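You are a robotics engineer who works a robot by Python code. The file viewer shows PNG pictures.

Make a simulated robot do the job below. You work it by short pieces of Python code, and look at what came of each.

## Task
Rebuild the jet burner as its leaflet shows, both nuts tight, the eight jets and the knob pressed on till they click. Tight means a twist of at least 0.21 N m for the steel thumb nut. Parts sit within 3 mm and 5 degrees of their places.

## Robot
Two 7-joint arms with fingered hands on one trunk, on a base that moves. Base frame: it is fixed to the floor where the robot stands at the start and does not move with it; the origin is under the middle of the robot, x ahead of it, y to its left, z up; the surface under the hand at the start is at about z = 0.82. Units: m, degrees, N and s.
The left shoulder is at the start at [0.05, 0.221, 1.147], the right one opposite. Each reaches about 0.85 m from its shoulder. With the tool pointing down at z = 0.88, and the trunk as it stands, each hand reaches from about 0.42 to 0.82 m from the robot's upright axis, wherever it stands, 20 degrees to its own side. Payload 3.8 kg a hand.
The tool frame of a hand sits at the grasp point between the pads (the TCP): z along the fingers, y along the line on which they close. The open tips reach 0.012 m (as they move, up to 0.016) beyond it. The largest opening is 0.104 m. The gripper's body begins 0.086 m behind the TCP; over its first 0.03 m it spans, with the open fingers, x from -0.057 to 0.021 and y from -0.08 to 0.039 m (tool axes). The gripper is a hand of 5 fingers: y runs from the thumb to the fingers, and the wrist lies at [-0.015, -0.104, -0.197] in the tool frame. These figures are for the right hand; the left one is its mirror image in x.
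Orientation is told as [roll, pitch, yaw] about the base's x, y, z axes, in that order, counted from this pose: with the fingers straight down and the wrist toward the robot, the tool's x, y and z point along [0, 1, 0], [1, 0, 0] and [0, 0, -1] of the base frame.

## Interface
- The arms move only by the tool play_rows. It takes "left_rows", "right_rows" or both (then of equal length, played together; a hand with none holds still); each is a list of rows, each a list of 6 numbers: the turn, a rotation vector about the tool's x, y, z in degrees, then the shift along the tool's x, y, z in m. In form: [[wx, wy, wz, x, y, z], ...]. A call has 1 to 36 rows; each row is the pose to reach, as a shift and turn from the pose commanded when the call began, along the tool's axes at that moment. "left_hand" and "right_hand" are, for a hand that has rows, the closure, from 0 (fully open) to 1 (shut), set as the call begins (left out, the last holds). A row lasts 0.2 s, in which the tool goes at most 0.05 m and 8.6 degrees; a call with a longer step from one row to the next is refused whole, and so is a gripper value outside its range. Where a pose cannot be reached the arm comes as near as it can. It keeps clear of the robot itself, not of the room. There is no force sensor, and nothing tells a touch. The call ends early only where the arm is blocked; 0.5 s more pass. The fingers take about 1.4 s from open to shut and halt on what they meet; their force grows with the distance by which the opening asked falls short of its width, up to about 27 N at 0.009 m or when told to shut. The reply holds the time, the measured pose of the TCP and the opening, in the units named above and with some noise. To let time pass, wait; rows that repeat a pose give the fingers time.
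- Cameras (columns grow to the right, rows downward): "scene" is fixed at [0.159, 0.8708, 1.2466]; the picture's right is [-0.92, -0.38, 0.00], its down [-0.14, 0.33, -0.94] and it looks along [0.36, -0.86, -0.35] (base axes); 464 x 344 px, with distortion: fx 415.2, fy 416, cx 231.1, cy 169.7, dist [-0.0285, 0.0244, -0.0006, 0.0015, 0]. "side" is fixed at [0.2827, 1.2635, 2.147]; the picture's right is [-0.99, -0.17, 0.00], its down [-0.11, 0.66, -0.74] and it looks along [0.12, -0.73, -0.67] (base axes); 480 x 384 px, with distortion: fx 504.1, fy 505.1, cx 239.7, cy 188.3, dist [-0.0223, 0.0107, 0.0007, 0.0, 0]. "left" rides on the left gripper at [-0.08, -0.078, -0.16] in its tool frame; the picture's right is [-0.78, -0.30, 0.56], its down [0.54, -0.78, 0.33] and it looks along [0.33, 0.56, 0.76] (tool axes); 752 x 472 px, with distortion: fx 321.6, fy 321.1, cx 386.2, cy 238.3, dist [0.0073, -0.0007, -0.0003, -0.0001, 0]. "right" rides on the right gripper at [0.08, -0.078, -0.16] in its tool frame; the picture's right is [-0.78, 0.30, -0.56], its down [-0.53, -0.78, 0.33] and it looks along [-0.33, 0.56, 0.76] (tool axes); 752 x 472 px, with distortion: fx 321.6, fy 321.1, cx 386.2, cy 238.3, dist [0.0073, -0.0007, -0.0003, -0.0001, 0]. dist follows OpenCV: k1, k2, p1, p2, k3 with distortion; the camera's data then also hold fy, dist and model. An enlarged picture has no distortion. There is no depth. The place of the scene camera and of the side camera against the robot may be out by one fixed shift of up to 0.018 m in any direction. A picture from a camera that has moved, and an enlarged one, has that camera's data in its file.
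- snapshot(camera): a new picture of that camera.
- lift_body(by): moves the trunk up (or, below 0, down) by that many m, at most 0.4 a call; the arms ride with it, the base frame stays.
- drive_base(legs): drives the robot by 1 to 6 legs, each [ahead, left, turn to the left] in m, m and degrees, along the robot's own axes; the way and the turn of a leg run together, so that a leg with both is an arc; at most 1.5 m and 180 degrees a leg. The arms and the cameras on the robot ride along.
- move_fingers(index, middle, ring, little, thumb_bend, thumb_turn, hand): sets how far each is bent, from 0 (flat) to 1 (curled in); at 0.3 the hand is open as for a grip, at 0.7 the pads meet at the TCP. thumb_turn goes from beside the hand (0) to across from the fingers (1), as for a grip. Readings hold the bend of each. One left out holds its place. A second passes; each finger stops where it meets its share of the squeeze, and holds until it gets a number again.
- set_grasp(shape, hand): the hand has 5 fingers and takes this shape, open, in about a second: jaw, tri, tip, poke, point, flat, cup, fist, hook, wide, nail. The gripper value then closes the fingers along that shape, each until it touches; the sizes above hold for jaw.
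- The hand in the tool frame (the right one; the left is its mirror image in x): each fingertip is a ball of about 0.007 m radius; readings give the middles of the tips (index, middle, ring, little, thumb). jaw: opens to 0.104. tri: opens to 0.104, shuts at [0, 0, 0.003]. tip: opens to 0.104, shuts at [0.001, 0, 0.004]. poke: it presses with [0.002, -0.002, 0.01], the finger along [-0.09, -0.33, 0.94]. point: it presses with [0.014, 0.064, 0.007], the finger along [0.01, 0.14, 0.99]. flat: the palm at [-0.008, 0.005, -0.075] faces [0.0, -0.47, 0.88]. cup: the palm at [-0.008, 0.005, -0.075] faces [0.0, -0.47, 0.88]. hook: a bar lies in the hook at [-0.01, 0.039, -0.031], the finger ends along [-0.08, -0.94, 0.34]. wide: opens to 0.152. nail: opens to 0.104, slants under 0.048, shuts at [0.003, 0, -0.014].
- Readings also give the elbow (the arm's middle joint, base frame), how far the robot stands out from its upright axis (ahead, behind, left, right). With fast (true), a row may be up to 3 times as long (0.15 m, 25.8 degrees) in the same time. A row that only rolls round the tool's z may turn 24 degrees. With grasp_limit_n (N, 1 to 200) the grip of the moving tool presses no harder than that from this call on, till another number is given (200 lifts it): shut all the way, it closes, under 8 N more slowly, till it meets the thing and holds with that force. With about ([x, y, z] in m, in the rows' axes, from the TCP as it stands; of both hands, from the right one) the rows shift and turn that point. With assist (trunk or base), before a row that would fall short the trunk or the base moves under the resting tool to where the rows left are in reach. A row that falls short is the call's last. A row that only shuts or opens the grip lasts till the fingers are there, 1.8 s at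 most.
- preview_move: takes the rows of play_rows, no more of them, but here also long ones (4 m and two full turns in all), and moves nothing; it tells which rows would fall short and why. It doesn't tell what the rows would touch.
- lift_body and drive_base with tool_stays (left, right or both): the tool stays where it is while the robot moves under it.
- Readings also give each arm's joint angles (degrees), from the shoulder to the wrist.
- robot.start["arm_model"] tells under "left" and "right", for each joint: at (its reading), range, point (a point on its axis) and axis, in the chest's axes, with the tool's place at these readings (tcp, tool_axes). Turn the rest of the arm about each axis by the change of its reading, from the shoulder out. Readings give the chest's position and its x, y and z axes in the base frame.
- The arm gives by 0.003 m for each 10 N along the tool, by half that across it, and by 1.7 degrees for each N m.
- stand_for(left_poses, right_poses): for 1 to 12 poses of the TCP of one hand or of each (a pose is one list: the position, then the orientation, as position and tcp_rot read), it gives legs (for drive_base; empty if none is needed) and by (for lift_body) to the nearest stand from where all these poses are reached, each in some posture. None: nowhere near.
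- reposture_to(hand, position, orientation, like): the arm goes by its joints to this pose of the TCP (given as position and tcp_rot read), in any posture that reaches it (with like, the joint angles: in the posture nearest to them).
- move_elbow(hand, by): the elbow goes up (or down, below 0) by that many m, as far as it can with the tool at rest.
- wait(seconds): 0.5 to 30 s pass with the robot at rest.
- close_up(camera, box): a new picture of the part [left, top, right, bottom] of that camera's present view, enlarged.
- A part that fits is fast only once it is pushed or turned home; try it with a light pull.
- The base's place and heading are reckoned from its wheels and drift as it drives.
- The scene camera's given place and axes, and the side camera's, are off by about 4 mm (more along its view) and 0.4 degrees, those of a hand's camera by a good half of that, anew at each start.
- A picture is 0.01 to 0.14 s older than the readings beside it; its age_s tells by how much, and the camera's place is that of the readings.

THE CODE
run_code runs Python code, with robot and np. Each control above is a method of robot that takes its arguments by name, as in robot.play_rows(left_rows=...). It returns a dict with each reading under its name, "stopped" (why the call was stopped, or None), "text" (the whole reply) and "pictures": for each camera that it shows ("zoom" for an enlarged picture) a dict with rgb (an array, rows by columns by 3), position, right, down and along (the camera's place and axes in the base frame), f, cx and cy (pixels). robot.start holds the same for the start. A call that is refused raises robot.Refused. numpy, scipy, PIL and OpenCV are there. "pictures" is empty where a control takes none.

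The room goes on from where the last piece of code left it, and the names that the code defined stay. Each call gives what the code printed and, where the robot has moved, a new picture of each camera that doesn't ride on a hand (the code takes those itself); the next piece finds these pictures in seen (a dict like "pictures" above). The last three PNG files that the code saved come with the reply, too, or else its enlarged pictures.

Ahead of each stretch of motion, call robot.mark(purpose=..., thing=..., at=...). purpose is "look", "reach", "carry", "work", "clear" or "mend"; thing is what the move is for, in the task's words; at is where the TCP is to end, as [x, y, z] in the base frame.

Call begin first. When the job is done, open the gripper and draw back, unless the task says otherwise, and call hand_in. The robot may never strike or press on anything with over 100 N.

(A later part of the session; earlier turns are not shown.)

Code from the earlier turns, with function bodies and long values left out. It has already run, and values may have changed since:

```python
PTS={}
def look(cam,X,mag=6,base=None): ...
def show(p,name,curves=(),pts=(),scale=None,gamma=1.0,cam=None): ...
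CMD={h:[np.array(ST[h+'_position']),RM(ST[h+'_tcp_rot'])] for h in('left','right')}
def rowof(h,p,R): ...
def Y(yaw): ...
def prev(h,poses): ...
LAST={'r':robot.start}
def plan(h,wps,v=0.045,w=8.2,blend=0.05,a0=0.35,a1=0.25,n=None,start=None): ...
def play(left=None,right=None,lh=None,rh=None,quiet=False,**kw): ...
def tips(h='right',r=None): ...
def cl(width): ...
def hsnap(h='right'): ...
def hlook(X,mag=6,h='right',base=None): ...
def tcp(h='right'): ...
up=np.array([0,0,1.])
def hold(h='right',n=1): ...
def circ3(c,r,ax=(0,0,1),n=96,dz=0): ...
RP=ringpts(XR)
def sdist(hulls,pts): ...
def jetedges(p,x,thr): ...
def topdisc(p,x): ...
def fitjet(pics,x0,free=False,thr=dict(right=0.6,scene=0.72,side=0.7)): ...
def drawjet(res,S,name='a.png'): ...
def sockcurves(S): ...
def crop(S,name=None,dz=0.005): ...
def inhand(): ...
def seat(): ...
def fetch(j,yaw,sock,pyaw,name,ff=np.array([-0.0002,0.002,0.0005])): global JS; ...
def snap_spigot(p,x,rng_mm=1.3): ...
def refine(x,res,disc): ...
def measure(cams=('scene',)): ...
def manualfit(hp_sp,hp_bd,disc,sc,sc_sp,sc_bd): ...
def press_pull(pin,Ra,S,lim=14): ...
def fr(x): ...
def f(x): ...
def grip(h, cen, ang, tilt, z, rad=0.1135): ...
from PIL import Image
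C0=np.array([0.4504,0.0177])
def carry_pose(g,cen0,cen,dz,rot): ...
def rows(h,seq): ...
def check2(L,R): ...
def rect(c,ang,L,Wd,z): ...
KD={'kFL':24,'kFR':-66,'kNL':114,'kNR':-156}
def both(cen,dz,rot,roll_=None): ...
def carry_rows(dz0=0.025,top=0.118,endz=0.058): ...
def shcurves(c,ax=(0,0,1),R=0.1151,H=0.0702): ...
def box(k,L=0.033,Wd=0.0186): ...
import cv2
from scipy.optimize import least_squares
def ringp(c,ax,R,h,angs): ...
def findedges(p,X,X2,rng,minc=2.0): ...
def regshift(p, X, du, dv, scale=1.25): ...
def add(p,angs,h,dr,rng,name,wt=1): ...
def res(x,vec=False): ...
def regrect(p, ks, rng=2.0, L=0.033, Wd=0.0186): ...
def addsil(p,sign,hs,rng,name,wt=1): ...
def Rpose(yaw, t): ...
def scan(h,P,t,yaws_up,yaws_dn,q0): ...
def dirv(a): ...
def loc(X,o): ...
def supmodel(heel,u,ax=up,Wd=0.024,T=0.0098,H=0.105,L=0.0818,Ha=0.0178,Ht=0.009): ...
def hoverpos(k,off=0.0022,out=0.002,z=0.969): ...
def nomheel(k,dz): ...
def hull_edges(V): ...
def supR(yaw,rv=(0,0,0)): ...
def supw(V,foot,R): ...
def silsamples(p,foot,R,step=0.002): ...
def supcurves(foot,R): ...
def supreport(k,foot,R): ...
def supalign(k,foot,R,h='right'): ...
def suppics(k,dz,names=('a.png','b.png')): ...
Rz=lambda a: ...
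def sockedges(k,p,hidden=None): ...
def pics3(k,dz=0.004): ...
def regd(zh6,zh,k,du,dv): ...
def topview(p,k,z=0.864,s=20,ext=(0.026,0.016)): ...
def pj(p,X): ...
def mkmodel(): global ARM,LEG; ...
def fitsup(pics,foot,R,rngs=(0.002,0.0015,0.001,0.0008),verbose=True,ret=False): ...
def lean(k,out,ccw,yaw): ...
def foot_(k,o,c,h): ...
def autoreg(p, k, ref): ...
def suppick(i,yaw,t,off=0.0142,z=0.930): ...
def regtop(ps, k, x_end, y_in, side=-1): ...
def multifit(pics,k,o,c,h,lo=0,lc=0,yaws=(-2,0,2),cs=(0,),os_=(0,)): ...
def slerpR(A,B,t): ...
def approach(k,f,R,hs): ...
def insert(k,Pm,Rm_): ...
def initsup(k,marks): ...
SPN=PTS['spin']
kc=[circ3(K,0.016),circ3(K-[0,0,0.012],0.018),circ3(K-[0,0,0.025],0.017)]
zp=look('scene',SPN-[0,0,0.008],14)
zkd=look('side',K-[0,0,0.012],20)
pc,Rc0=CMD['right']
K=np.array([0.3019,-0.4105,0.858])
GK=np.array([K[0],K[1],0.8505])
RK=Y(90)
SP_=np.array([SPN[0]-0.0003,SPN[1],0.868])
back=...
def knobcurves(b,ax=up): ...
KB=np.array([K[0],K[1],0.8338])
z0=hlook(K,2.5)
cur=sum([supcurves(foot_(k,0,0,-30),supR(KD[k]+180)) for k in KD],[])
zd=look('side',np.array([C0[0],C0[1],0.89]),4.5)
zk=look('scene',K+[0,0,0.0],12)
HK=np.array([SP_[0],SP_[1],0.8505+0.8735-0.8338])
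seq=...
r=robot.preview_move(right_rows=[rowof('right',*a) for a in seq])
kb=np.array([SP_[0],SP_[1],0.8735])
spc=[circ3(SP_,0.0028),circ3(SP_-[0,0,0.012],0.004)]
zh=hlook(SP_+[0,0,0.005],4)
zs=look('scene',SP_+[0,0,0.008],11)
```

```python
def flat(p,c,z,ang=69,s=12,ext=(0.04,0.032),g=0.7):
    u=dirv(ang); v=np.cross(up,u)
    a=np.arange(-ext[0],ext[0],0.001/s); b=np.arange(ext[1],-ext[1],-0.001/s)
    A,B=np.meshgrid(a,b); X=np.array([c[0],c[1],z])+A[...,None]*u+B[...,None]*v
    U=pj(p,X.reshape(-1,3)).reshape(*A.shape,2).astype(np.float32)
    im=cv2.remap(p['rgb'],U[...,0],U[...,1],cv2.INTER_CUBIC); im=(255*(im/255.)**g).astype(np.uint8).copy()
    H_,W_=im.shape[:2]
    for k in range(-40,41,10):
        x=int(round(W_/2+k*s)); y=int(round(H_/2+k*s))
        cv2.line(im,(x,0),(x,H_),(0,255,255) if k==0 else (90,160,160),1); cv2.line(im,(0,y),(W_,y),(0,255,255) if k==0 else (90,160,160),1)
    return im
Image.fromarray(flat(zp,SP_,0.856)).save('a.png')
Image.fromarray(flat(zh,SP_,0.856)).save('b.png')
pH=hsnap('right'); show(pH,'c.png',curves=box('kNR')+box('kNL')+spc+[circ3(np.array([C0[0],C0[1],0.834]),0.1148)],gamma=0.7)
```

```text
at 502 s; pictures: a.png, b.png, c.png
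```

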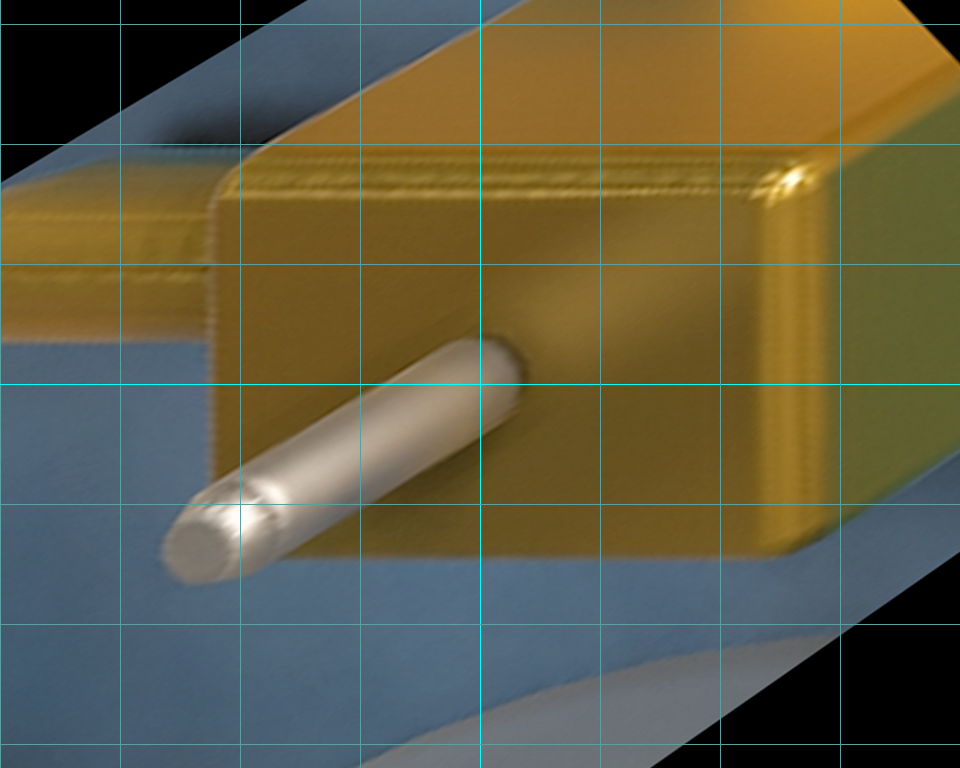

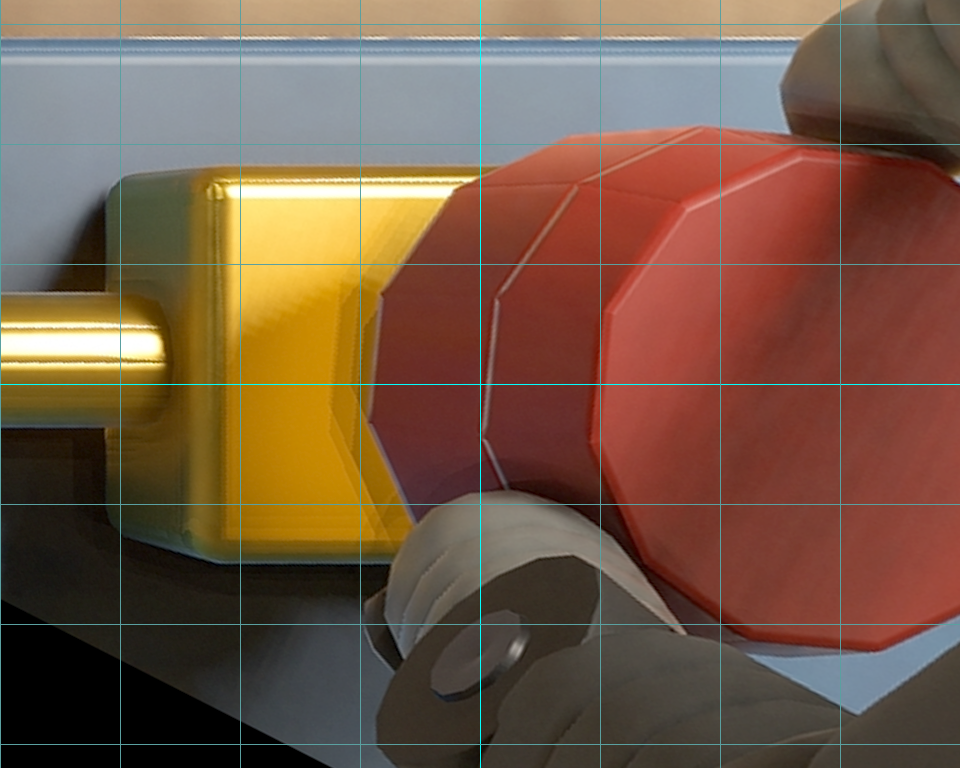

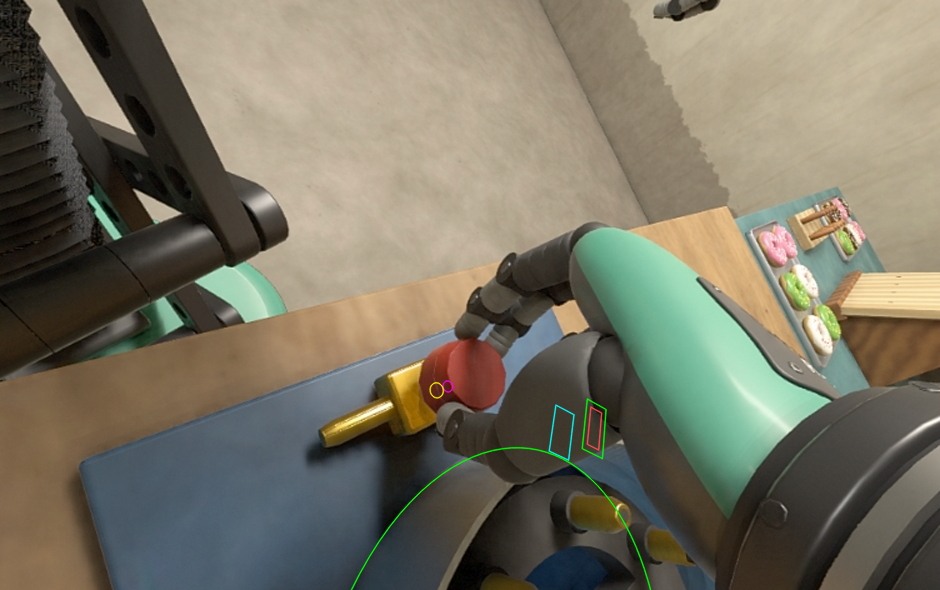

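```python
u69=dirv(69); v69=np.cross(up,u69)
def unflat(x,y,z=0.856): return np.array([SP_[0],SP_[1],z])+(x-480)/12000*u69+(384-y)/12000*v69
SPt=unflat(489,377); SPt[2]=0.868; print('spindle',SPt)
off=unflat(497,366)-unflat(489,377)
zhr=dict(zh); zhr['position']=np.array(zh['position'])-off
top=[(805,158),(686,206),(608,310),(592,440),(646,565),(752,642),(878,650)]
mid=[(705,127),(577,185),(498,298),(484,438)]; bot=[(570,135),(458,188),(380,295),(371,420),(418,523)]
uvs=[[pj(zh,unflat(*q))[0] for q in L] for L in (top,mid,bot)]
def knobpts(x):
    b=np.array([SPt[0],SPt[1],0.868])+x[:3]/1000; ax=np.array([x[3]/57.3,x[4]/57.3,1])
    return b,ax
def rs(x):
    b,ax=knobpts(x); o=[]
    for L,R_,h in zip(uvs,(x[6],x[7],x[7]),(x[8],x[9],0.3)):
        U=pj(zhr,ringp(b,ax,R_/1000,h/1000,x[5]+30*np.arange(len(L))))
        o+=list(((U-np.array(L))/6.0).ravel())
    # scene: outline of the lower ring
    U=pj(zs,ringp(b,ax,x[7]/1000,0.0003,x[5]+30*np.arange(12)))*2
    o+=[(U[:,0].min()-265)/10.5,(U[:,0].max()-662)/10.5,(U[:,1].max()-459)/10.5]
    U=pj(zs,ringp(b,ax,x[6]/1000,x[8]/1000,x[5]+30*np.arange(12)))*2
    o+=[(U[:,0].min()-304)/10.5]
    return np.r_[o,(x[8]-24.5)/3,(x[9]-15.5)/3]
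best=min((least_squares(rs,[0,0,5,0,0,a,16.8,19,24.5,15.5],loss='soft_l1',f_scale=0.3) for a in (150,165,180)),key=lambda r:r.cost)
print(best.x.round(2),best.cost,np.abs(best.fun).max())
b,ax=knobpts(best.x)
show(zhr,'a.png',curves=knobcurves(b,ax),gamma=0.7); show(zs,'b.png',curves=knobcurves(b,ax)+[circ3(SPt-[0,0,0.012],0.004)],gamma=0.8)
zd=look('side',SP_+[0,0,0.008],20); show(zd,'c.png',curves=knobcurves(b,ax),gamma=0.8)
```

```text
spindle [0.3012 0.0753 0.868 ]
[ -0.19  -1.08   4.42   0.77  -0.13 168.19  16.61  18.69  24.6   15.43] 0.6070829534069048 0.8283342517902478
at 502 s; pictures: a.png, b.png, c.png
```

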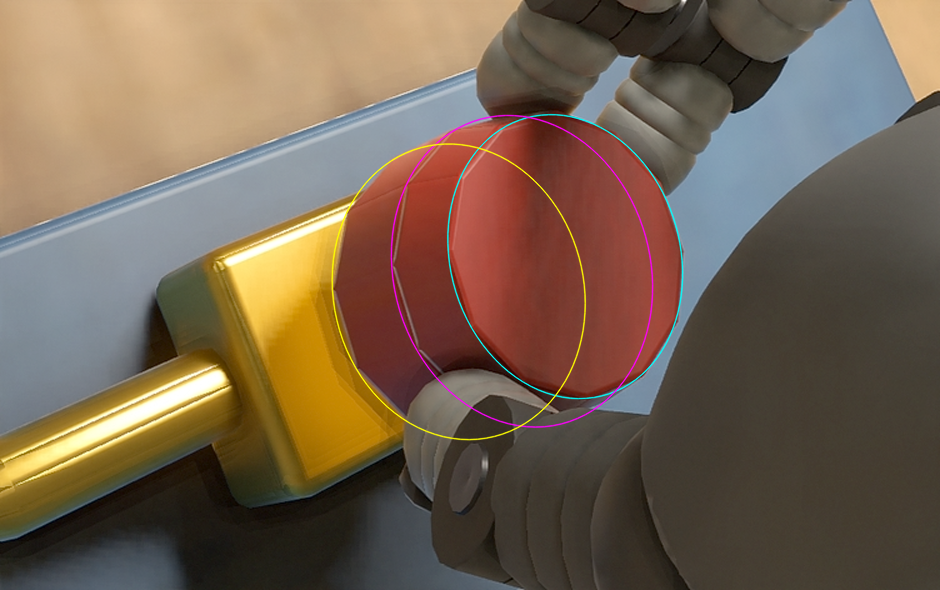

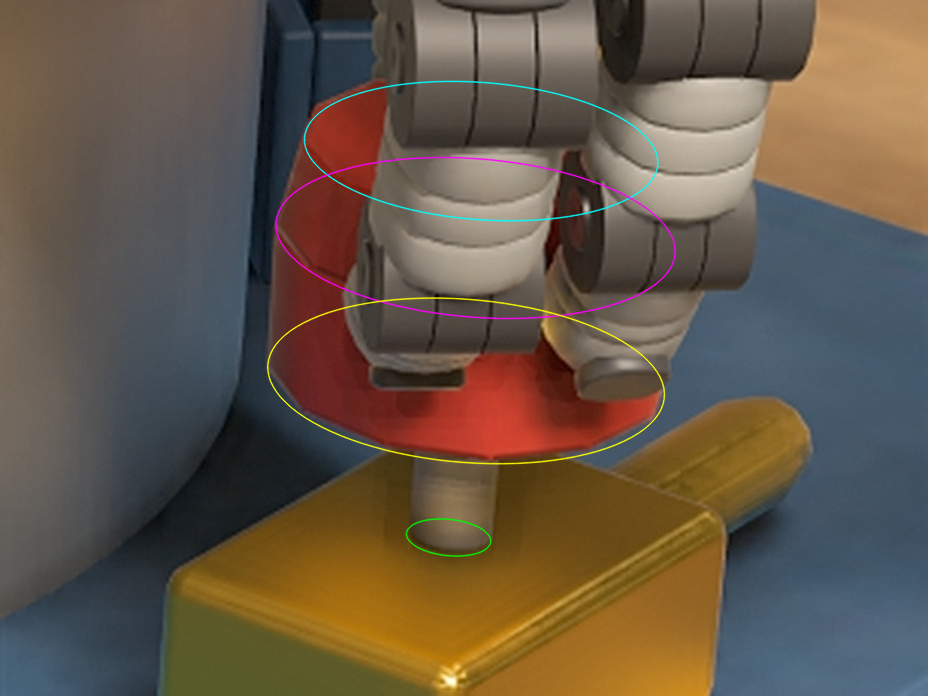

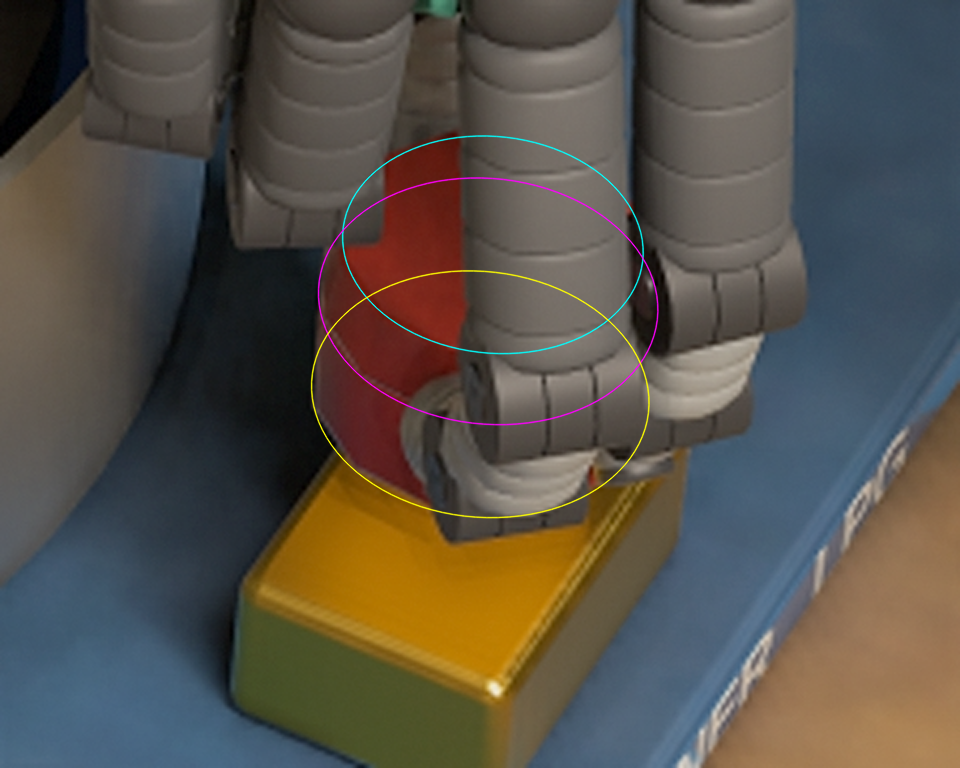

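```python
PK=CMD['right'][0]+np.array([-0.0002,0.0009,-0.0044]); RKn=CMD['right'][1]   # knob bottom level with the spindle's tip
z0_=tcp('right')[2]
play(right=[(PK+[0,0,d],RKn) for d in (0.003,0.0005,-0.002,-0.0045,-0.007)])
print('went down',round((z0_-tcp('right')[2])*1000,1),'of 11.4',LAST['r']['right_fingertips'])
SPt=SPt+np.array([-0.0004,-0.00015,0])
def kpic(h,name='b.png'):
    zs=look('scene',SP_+[0,0,-0.003],12); show(zs,name,curves=knobcurves(np.array([SPt[0],SPt[1],h]))[2:],gamma=0.8); return zs
zs=kpic(0.861)
```

```text
t=502.8 right [0.3007 0.0764 0.8795] [0.1, -0.2, 110.1] dev mm [-0.6  1.1  0.7] deg [0.15 0.16 0.1 ] w 0.0293
went down 10.6 of 11.4 [[0.0086, 0.0208, 0.0037], [-0.0088, 0.0211, 0.0043], [-0.0253, -0.0052, -0.0656], [-0.0374, -0.0057, -0.0703], [-0.0007, -0.0233, 0.0028]]
at 503 s; pictures: scene, side, b.png
```

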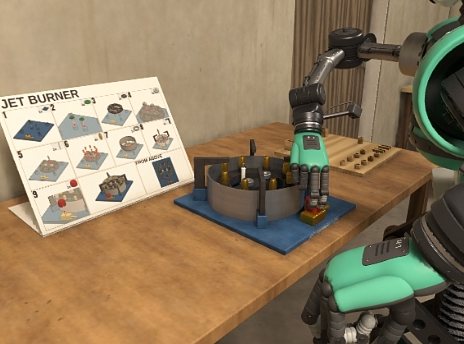

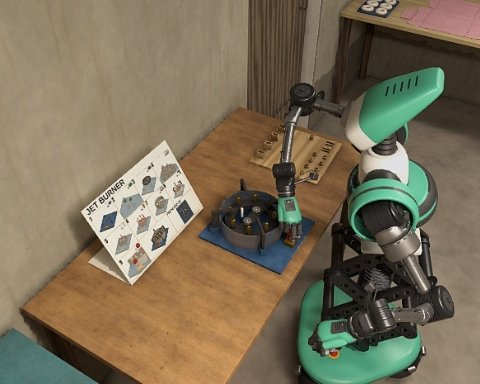

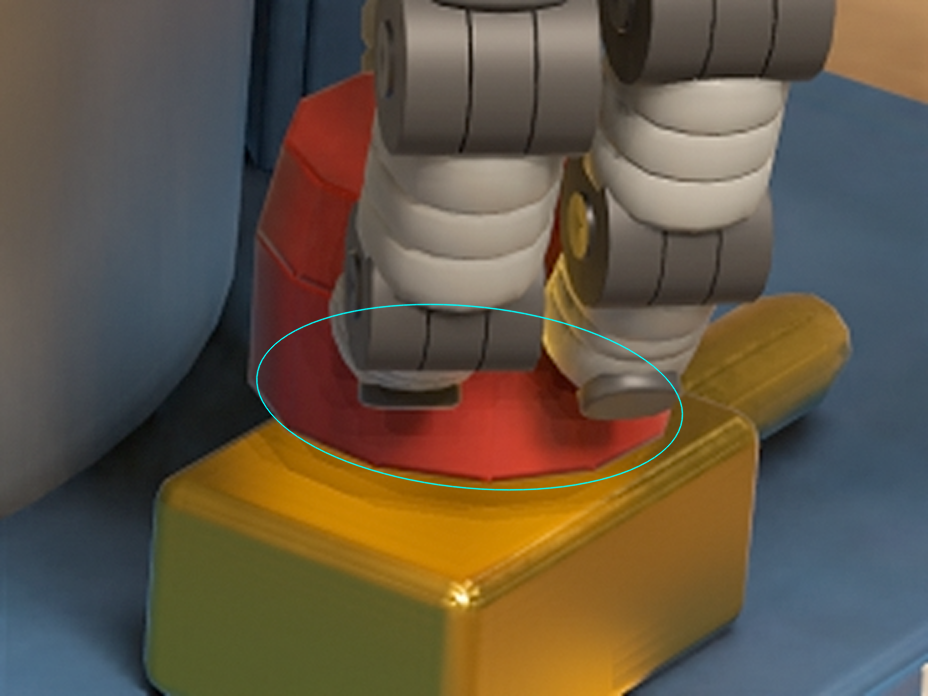

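```python
PK=PK+0.0004*dirv(200)
robot.mark(purpose='work',thing='knob',at=[float(PK[0]),float(PK[1]),float(PK[2]-0.012)])
play(right=[(PK+[0,0,d],RKn) for d in (-0.0095,-0.012,-0.0145,-0.017,-0.0195,-0.021)],rh=1.0,grasp_limit_n=24)
print(LAST['r']['right_fingertips'])
zs1=kpic(0.856)
zd=look('side',SP_+[0,0,-0.003],20); show(zd,'c.png',curves=knobcurves(np.array([SPt[0],SPt[1],0.856])),gamma=0.8)
zh=hlook(SP_+[0,0,-0.005],4); show(zh,'a.png',gamma=0.7)
```

```text
t=504.3 right [0.2996 0.0778 0.8753] [-0.2, -0.2, 109.9] dev mm [-1.3  2.6 10.5] deg [ 0.26 -0.12 -0.1 ] w 0.0275
[[0.0074, 0.0196, 0.0039], [-0.0094, 0.0194, 0.0033], [-0.0253, -0.0052, -0.0656], [-0.0373, -0.0051, -0.0702], [0.0008, -0.0244, 0.0032]]
at 504 s; pictures: scene, side, b.png, c.png, a.png
```

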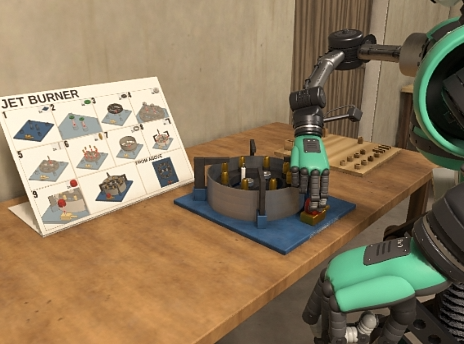

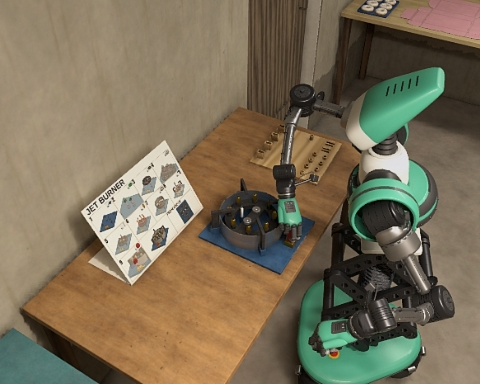

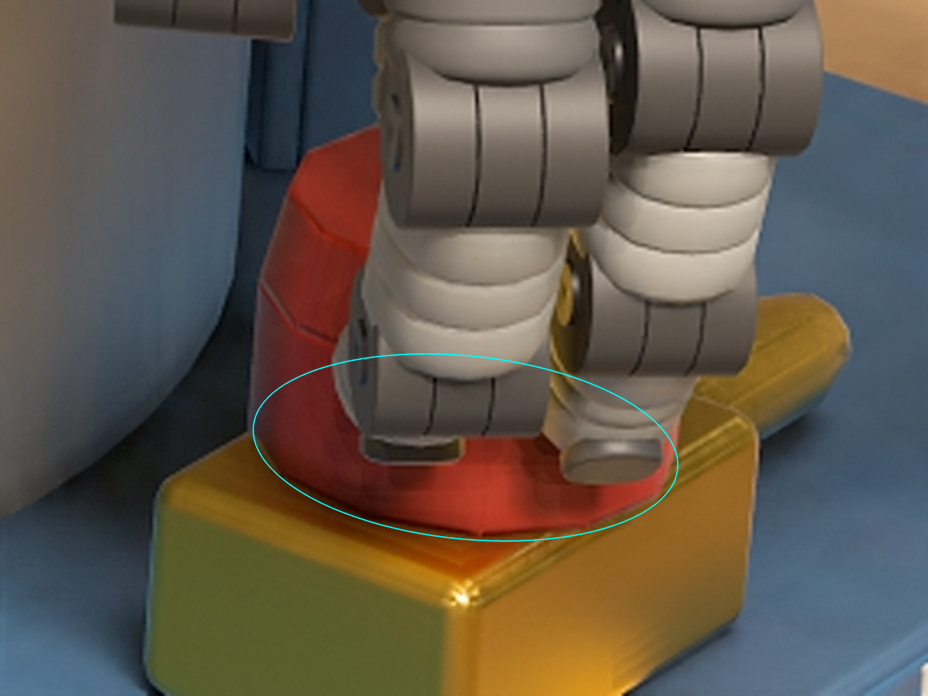

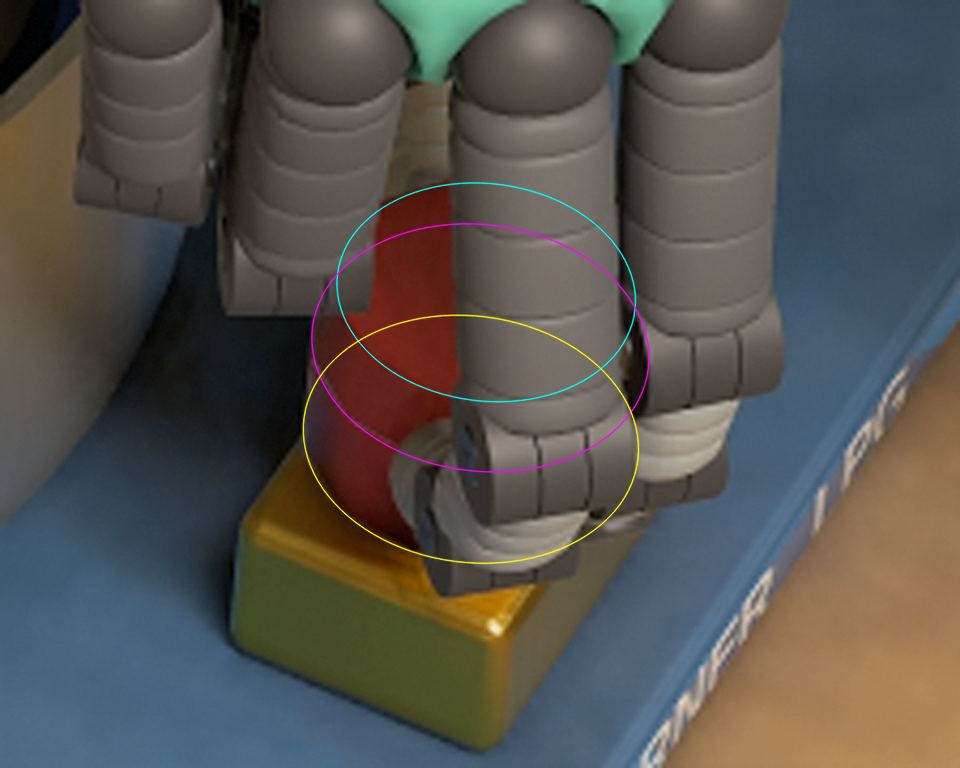

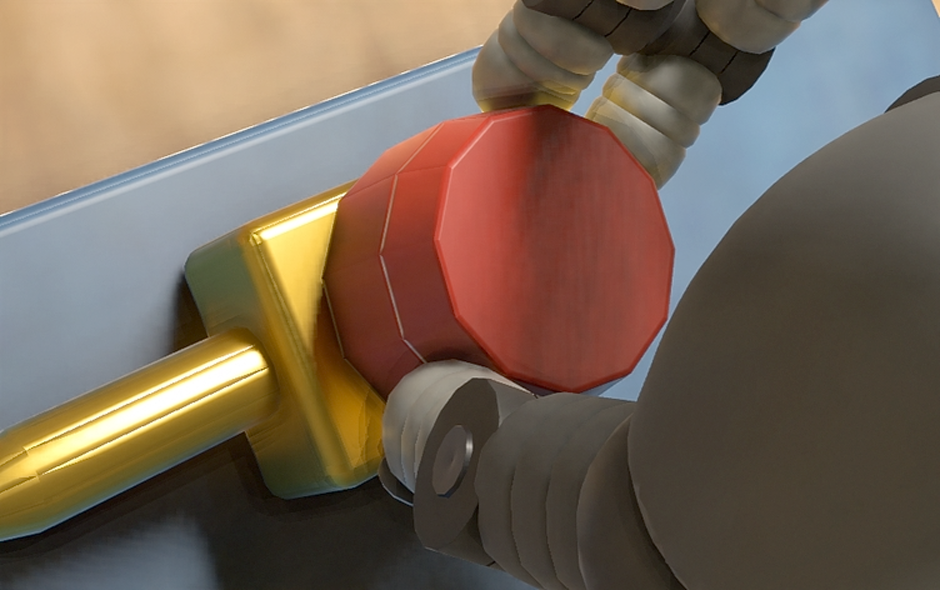

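```python
play(right=[(PK+[0,0,d],RKn) for d in (-0.016,-0.0115)])
zs2=kpic(0.856,'a.png')
play(right=[(PK+[0,0,d],RKn) for d in (-0.0112,-0.0108,-0.009,-0.006,-0.003,0.0)],rh=1.0,grasp_limit_n=2)
print(LAST['r']['right_fingertips'])
zs3=kpic(0.856,'b.png')
```

```text
t=505.0 right [0.3004 0.0762 0.874 ] [0.2, -0.1, 110.0] dev mm [-0.5  1.  -0.3] deg [0.03 0.22 0.  ] w 0.0278
t=507.4 right [0.2997 0.0765 0.8864] [0.1, -0.3, 110.1] dev mm [-1.2  1.3  0.6] deg [0.25 0.2  0.1 ] w 0.0269
[[0.008, 0.0179, 0.0041], [-0.0087, 0.02, 0.0042], [-0.0253, -0.0059, -0.0585], [-0.0354, -0.0073, -0.066], [0.0001, -0.0195, 0.0023]]
at 507 s; pictures: scene, side, a.png, b.png
```

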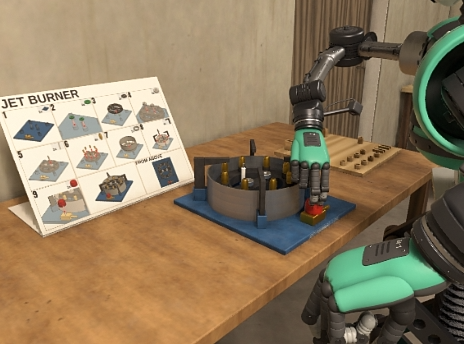

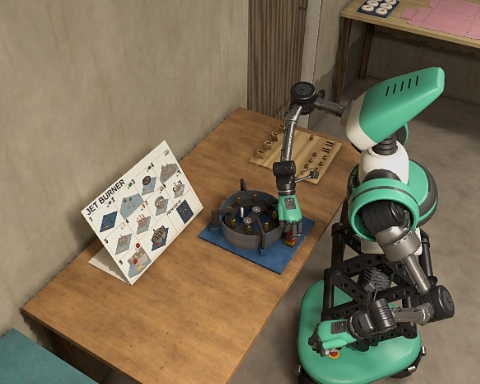

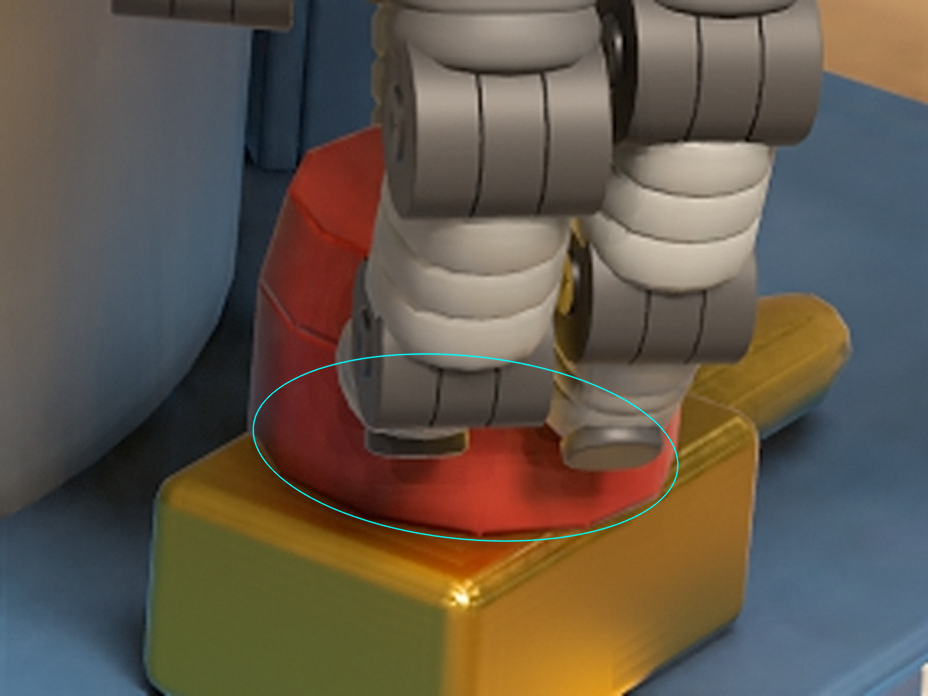

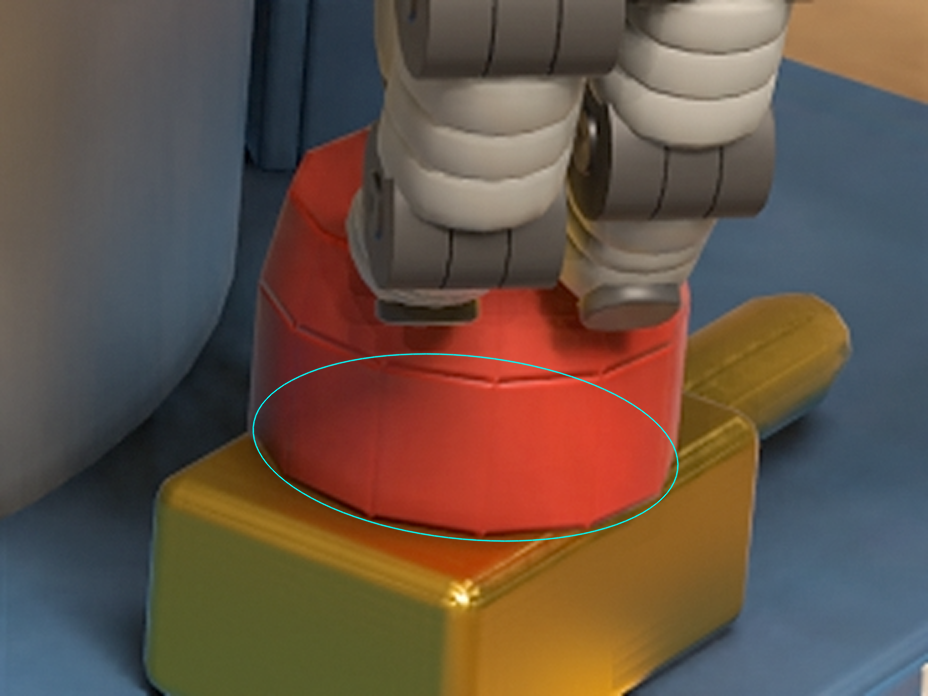

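```python
pc,Rc0=CMD['right']
END=np.array([0.36,-0.36,1.06])
seq=plan('right',[(pc+[0,0,0.125],Rc0,0.05),(np.array([0.335,-0.17,1.04]),Y(102),0.08),(END,Y(85))])
r=robot.preview_move(right_rows=[rowof('right',*a) for a in seq]); print(len(seq),r['text'].split('\n')[0]); assert 'every row is in reach' in r['text']
robot.mark(purpose='clear',thing='knob',at=[float(x) for x in END])
play(right=hold('right',1),rh=cl(0.046),grasp_limit_n=200)
play(right=seq,rh=0.0)
cur=sum([supcurves(foot_(k,0,0,-30),supR(KD[k]+180)) for k in KD],[])
jets=[circ3(np.array([v[0],v[1],0.9157]),0.004) for k,v in RP.items() if k.startswith('rs')]
zs=look('scene',np.array([C0[0]-0.01,C0[1],0.885]),2.9); show(zs,'a.png',curves=jets+shcurves([C0[0],C0[1],0.834],(0,0,1),0.1148,0.070),gamma=0.8)
zd=look('side',np.array([C0[0]-0.02,C0[1],0.88]),4.2); show(zd,'b.png',gamma=0.75)
show(zs,'c.png',curves=cur,gamma=0.8)
```

```text
15 every row is in reach
t=508.4 right [0.2994 0.0754 0.8867] [0.1, -0.2, 110.0] dev mm [-1.5  0.2  0.9] deg [0.15 0.16 0.  ] w 0.0452
t=511.9 right [ 0.3598 -0.3606  1.0601] [-0.2, 0.0, 85.2] dev mm [-0.2 -0.6  0.1] deg [-0.02 -0.2   0.2 ] w 0.1038
at 512 s; pictures: scene, side, a.png, b.png, c.png
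```

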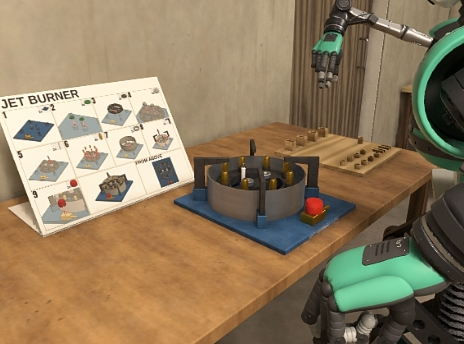

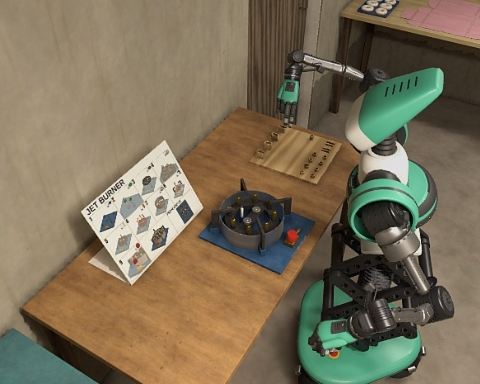

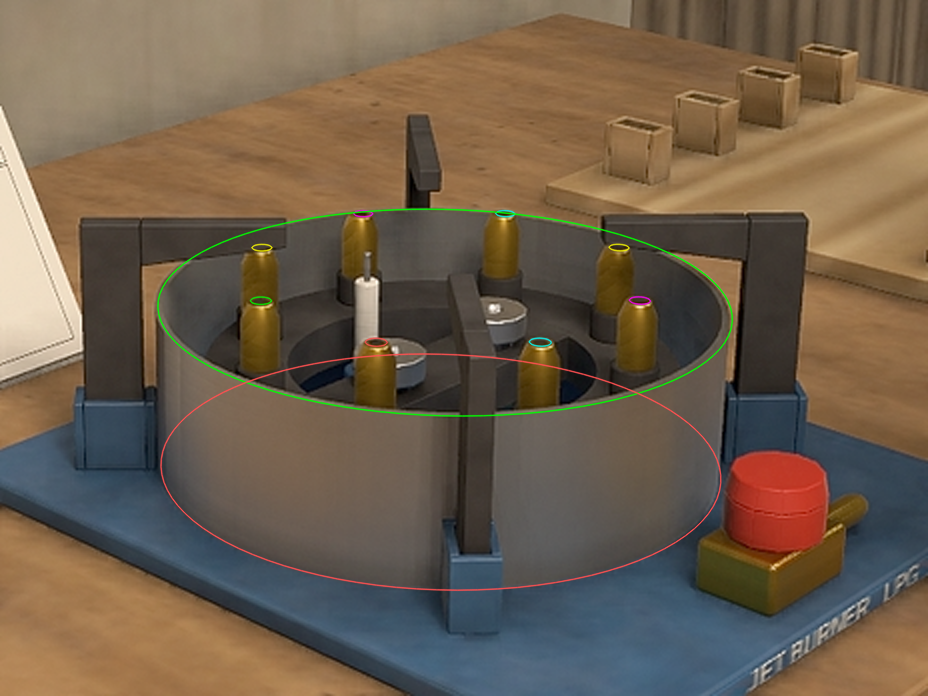

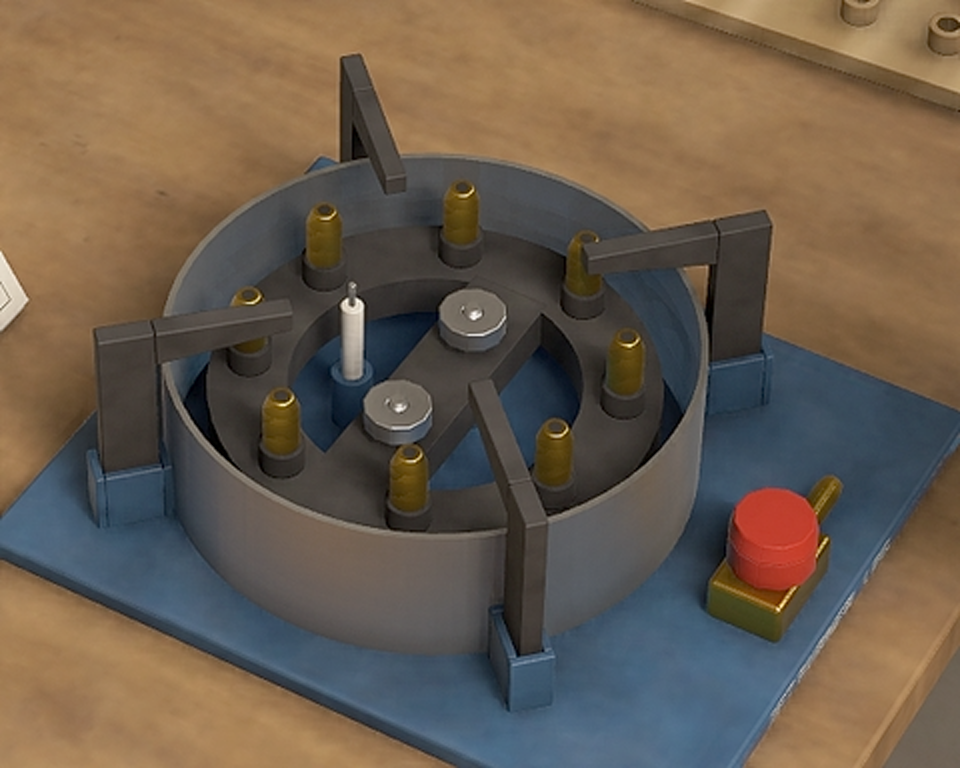

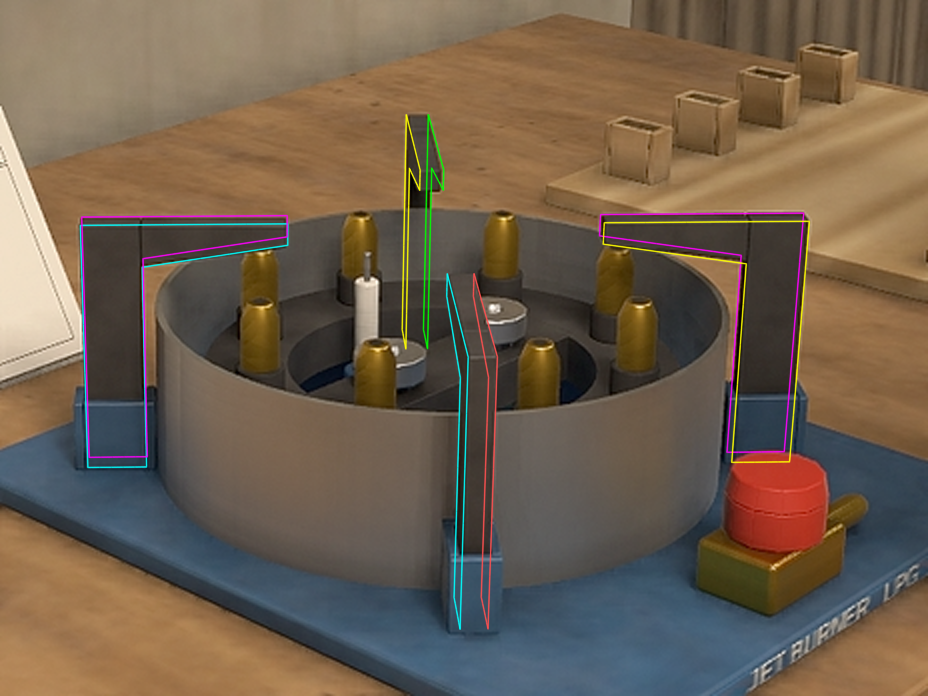

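```python
robot.mark(purpose='clear',thing='jet burner',at=[float(x) for x in CMD['left'][0]])
play(left=hold('left',1),lh=0.0,grasp_limit_n=200)
zS=look('scene',np.array([C0[0],C0[1],0.875]),3.3); zD=look('side',np.array([C0[0],C0[1],0.875]),5)
obs=[]; c0=np.array([C0[0],C0[1],0.834]); Rm=0.1148; Hm=0.070
add(zS,np.r_[np.arange(40,105,2),np.arange(124,160,2)],0,0,2.5,'S bot'); add(zS,np.r_[np.arange(-55,-5,2),np.arange(-135,-100,2)],1,0,2.0,'S top')
addsil(zS,-1,np.linspace(0.5,0.95,10),3,'S sil'); addsil(zS,1,np.linspace(0.55,0.95,10),3,'S sil2')
add(zD,np.r_[np.arange(40,105,2),np.arange(125,170,2)],0,0,2.5,'D bot'); add(zD,np.r_[np.arange(-55,5,3),np.arange(-135,-75,3)],1,0,2.0,'D top')
f_=least_squares(res,np.zeros(7),loss='soft_l1',f_scale=0.25); print('shield dx,dy,dz mm, tilt %, dR, dH',f_.x.round(2))
zt=look('side',np.array([0.32,-0.45,0.84]),5); show(zt,'a.png',gamma=0.85)
zk=look('scene',SP_+[0,0,0.0],12); show(zk,'b.png',gamma=0.8)
zn=look('side',np.array([C0[0]+0.01,C0[1],0.885]),11); show(zn,'c.png',gamma=0.75)
```

```text
t=517.0 left [0.1697 0.5309 0.9382] [0.0, -0.1, 0.1] dev mm [-0.3  0.9 -1.8] deg [ 0.  -0.1  0.1] w 0.099
shield dx,dy,dz mm, tilt %, dR, dH [ 0.64  0.71  0.43  0.12  0.08  0.13 -0.64]
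at 517 s; pictures: scene, side, a.png, b.png, c.png
```

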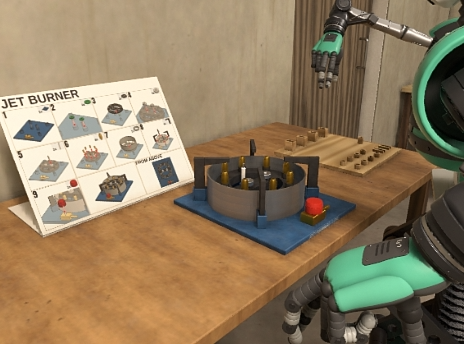

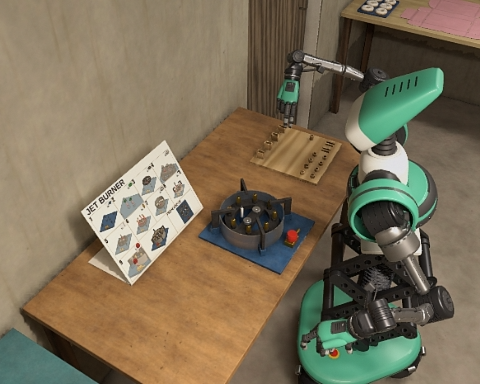

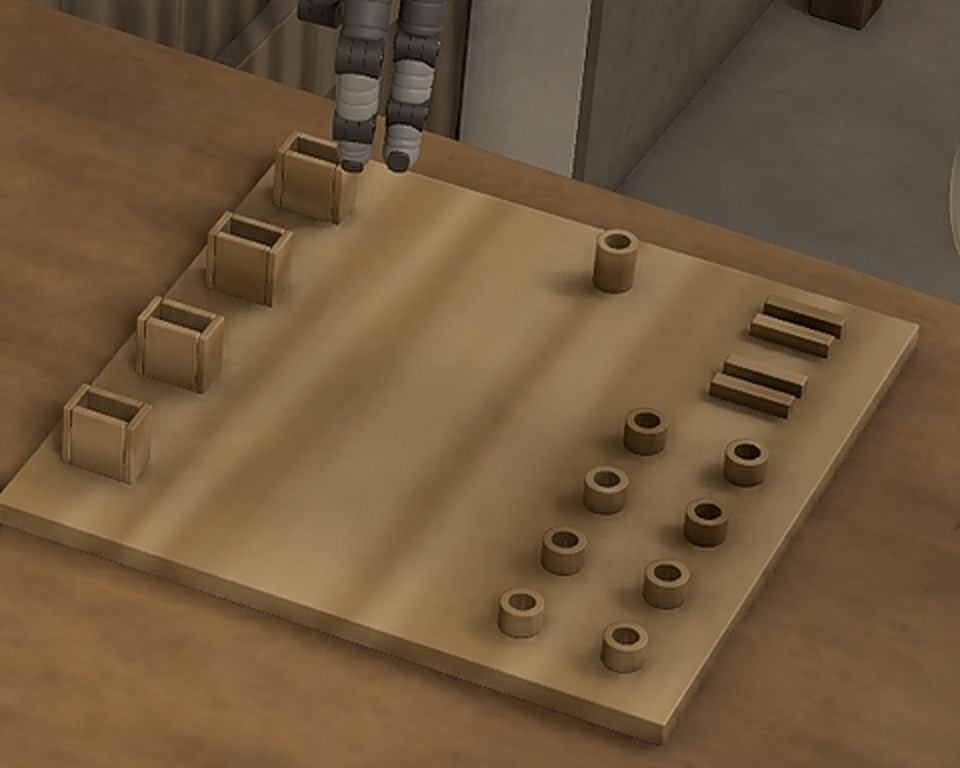

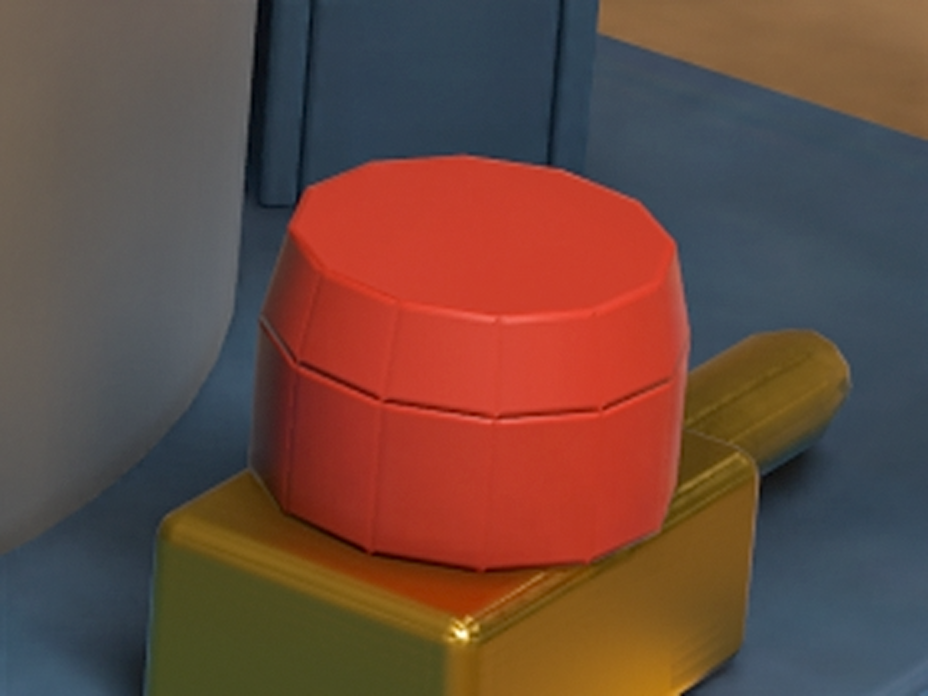

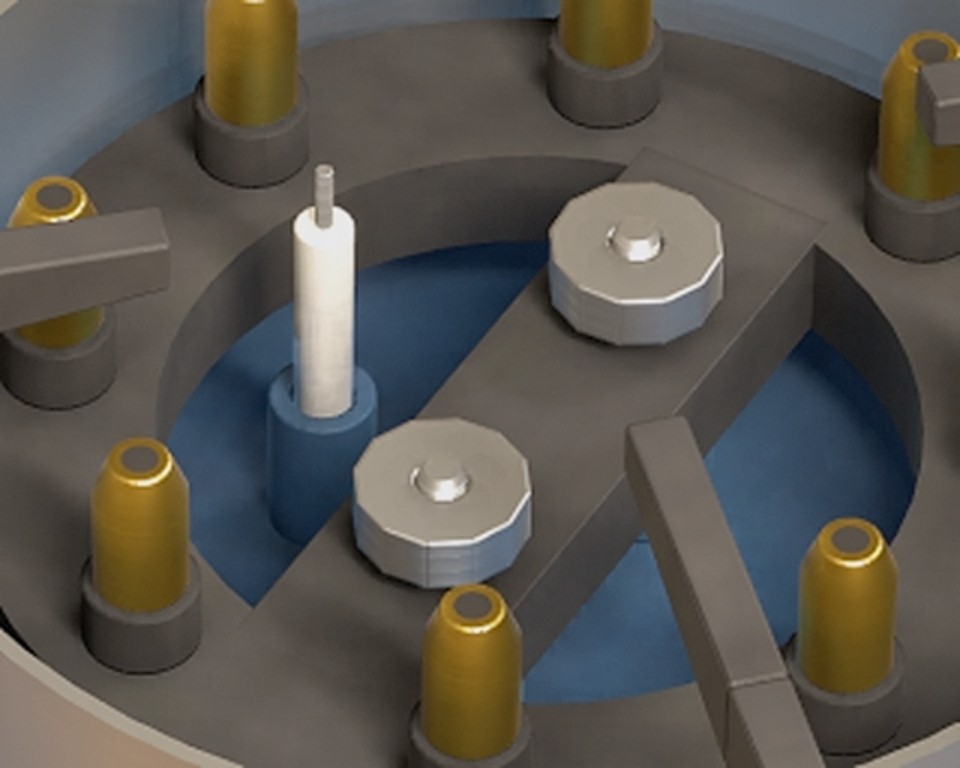

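Request:
hand_in()

```text
Handed in.
```

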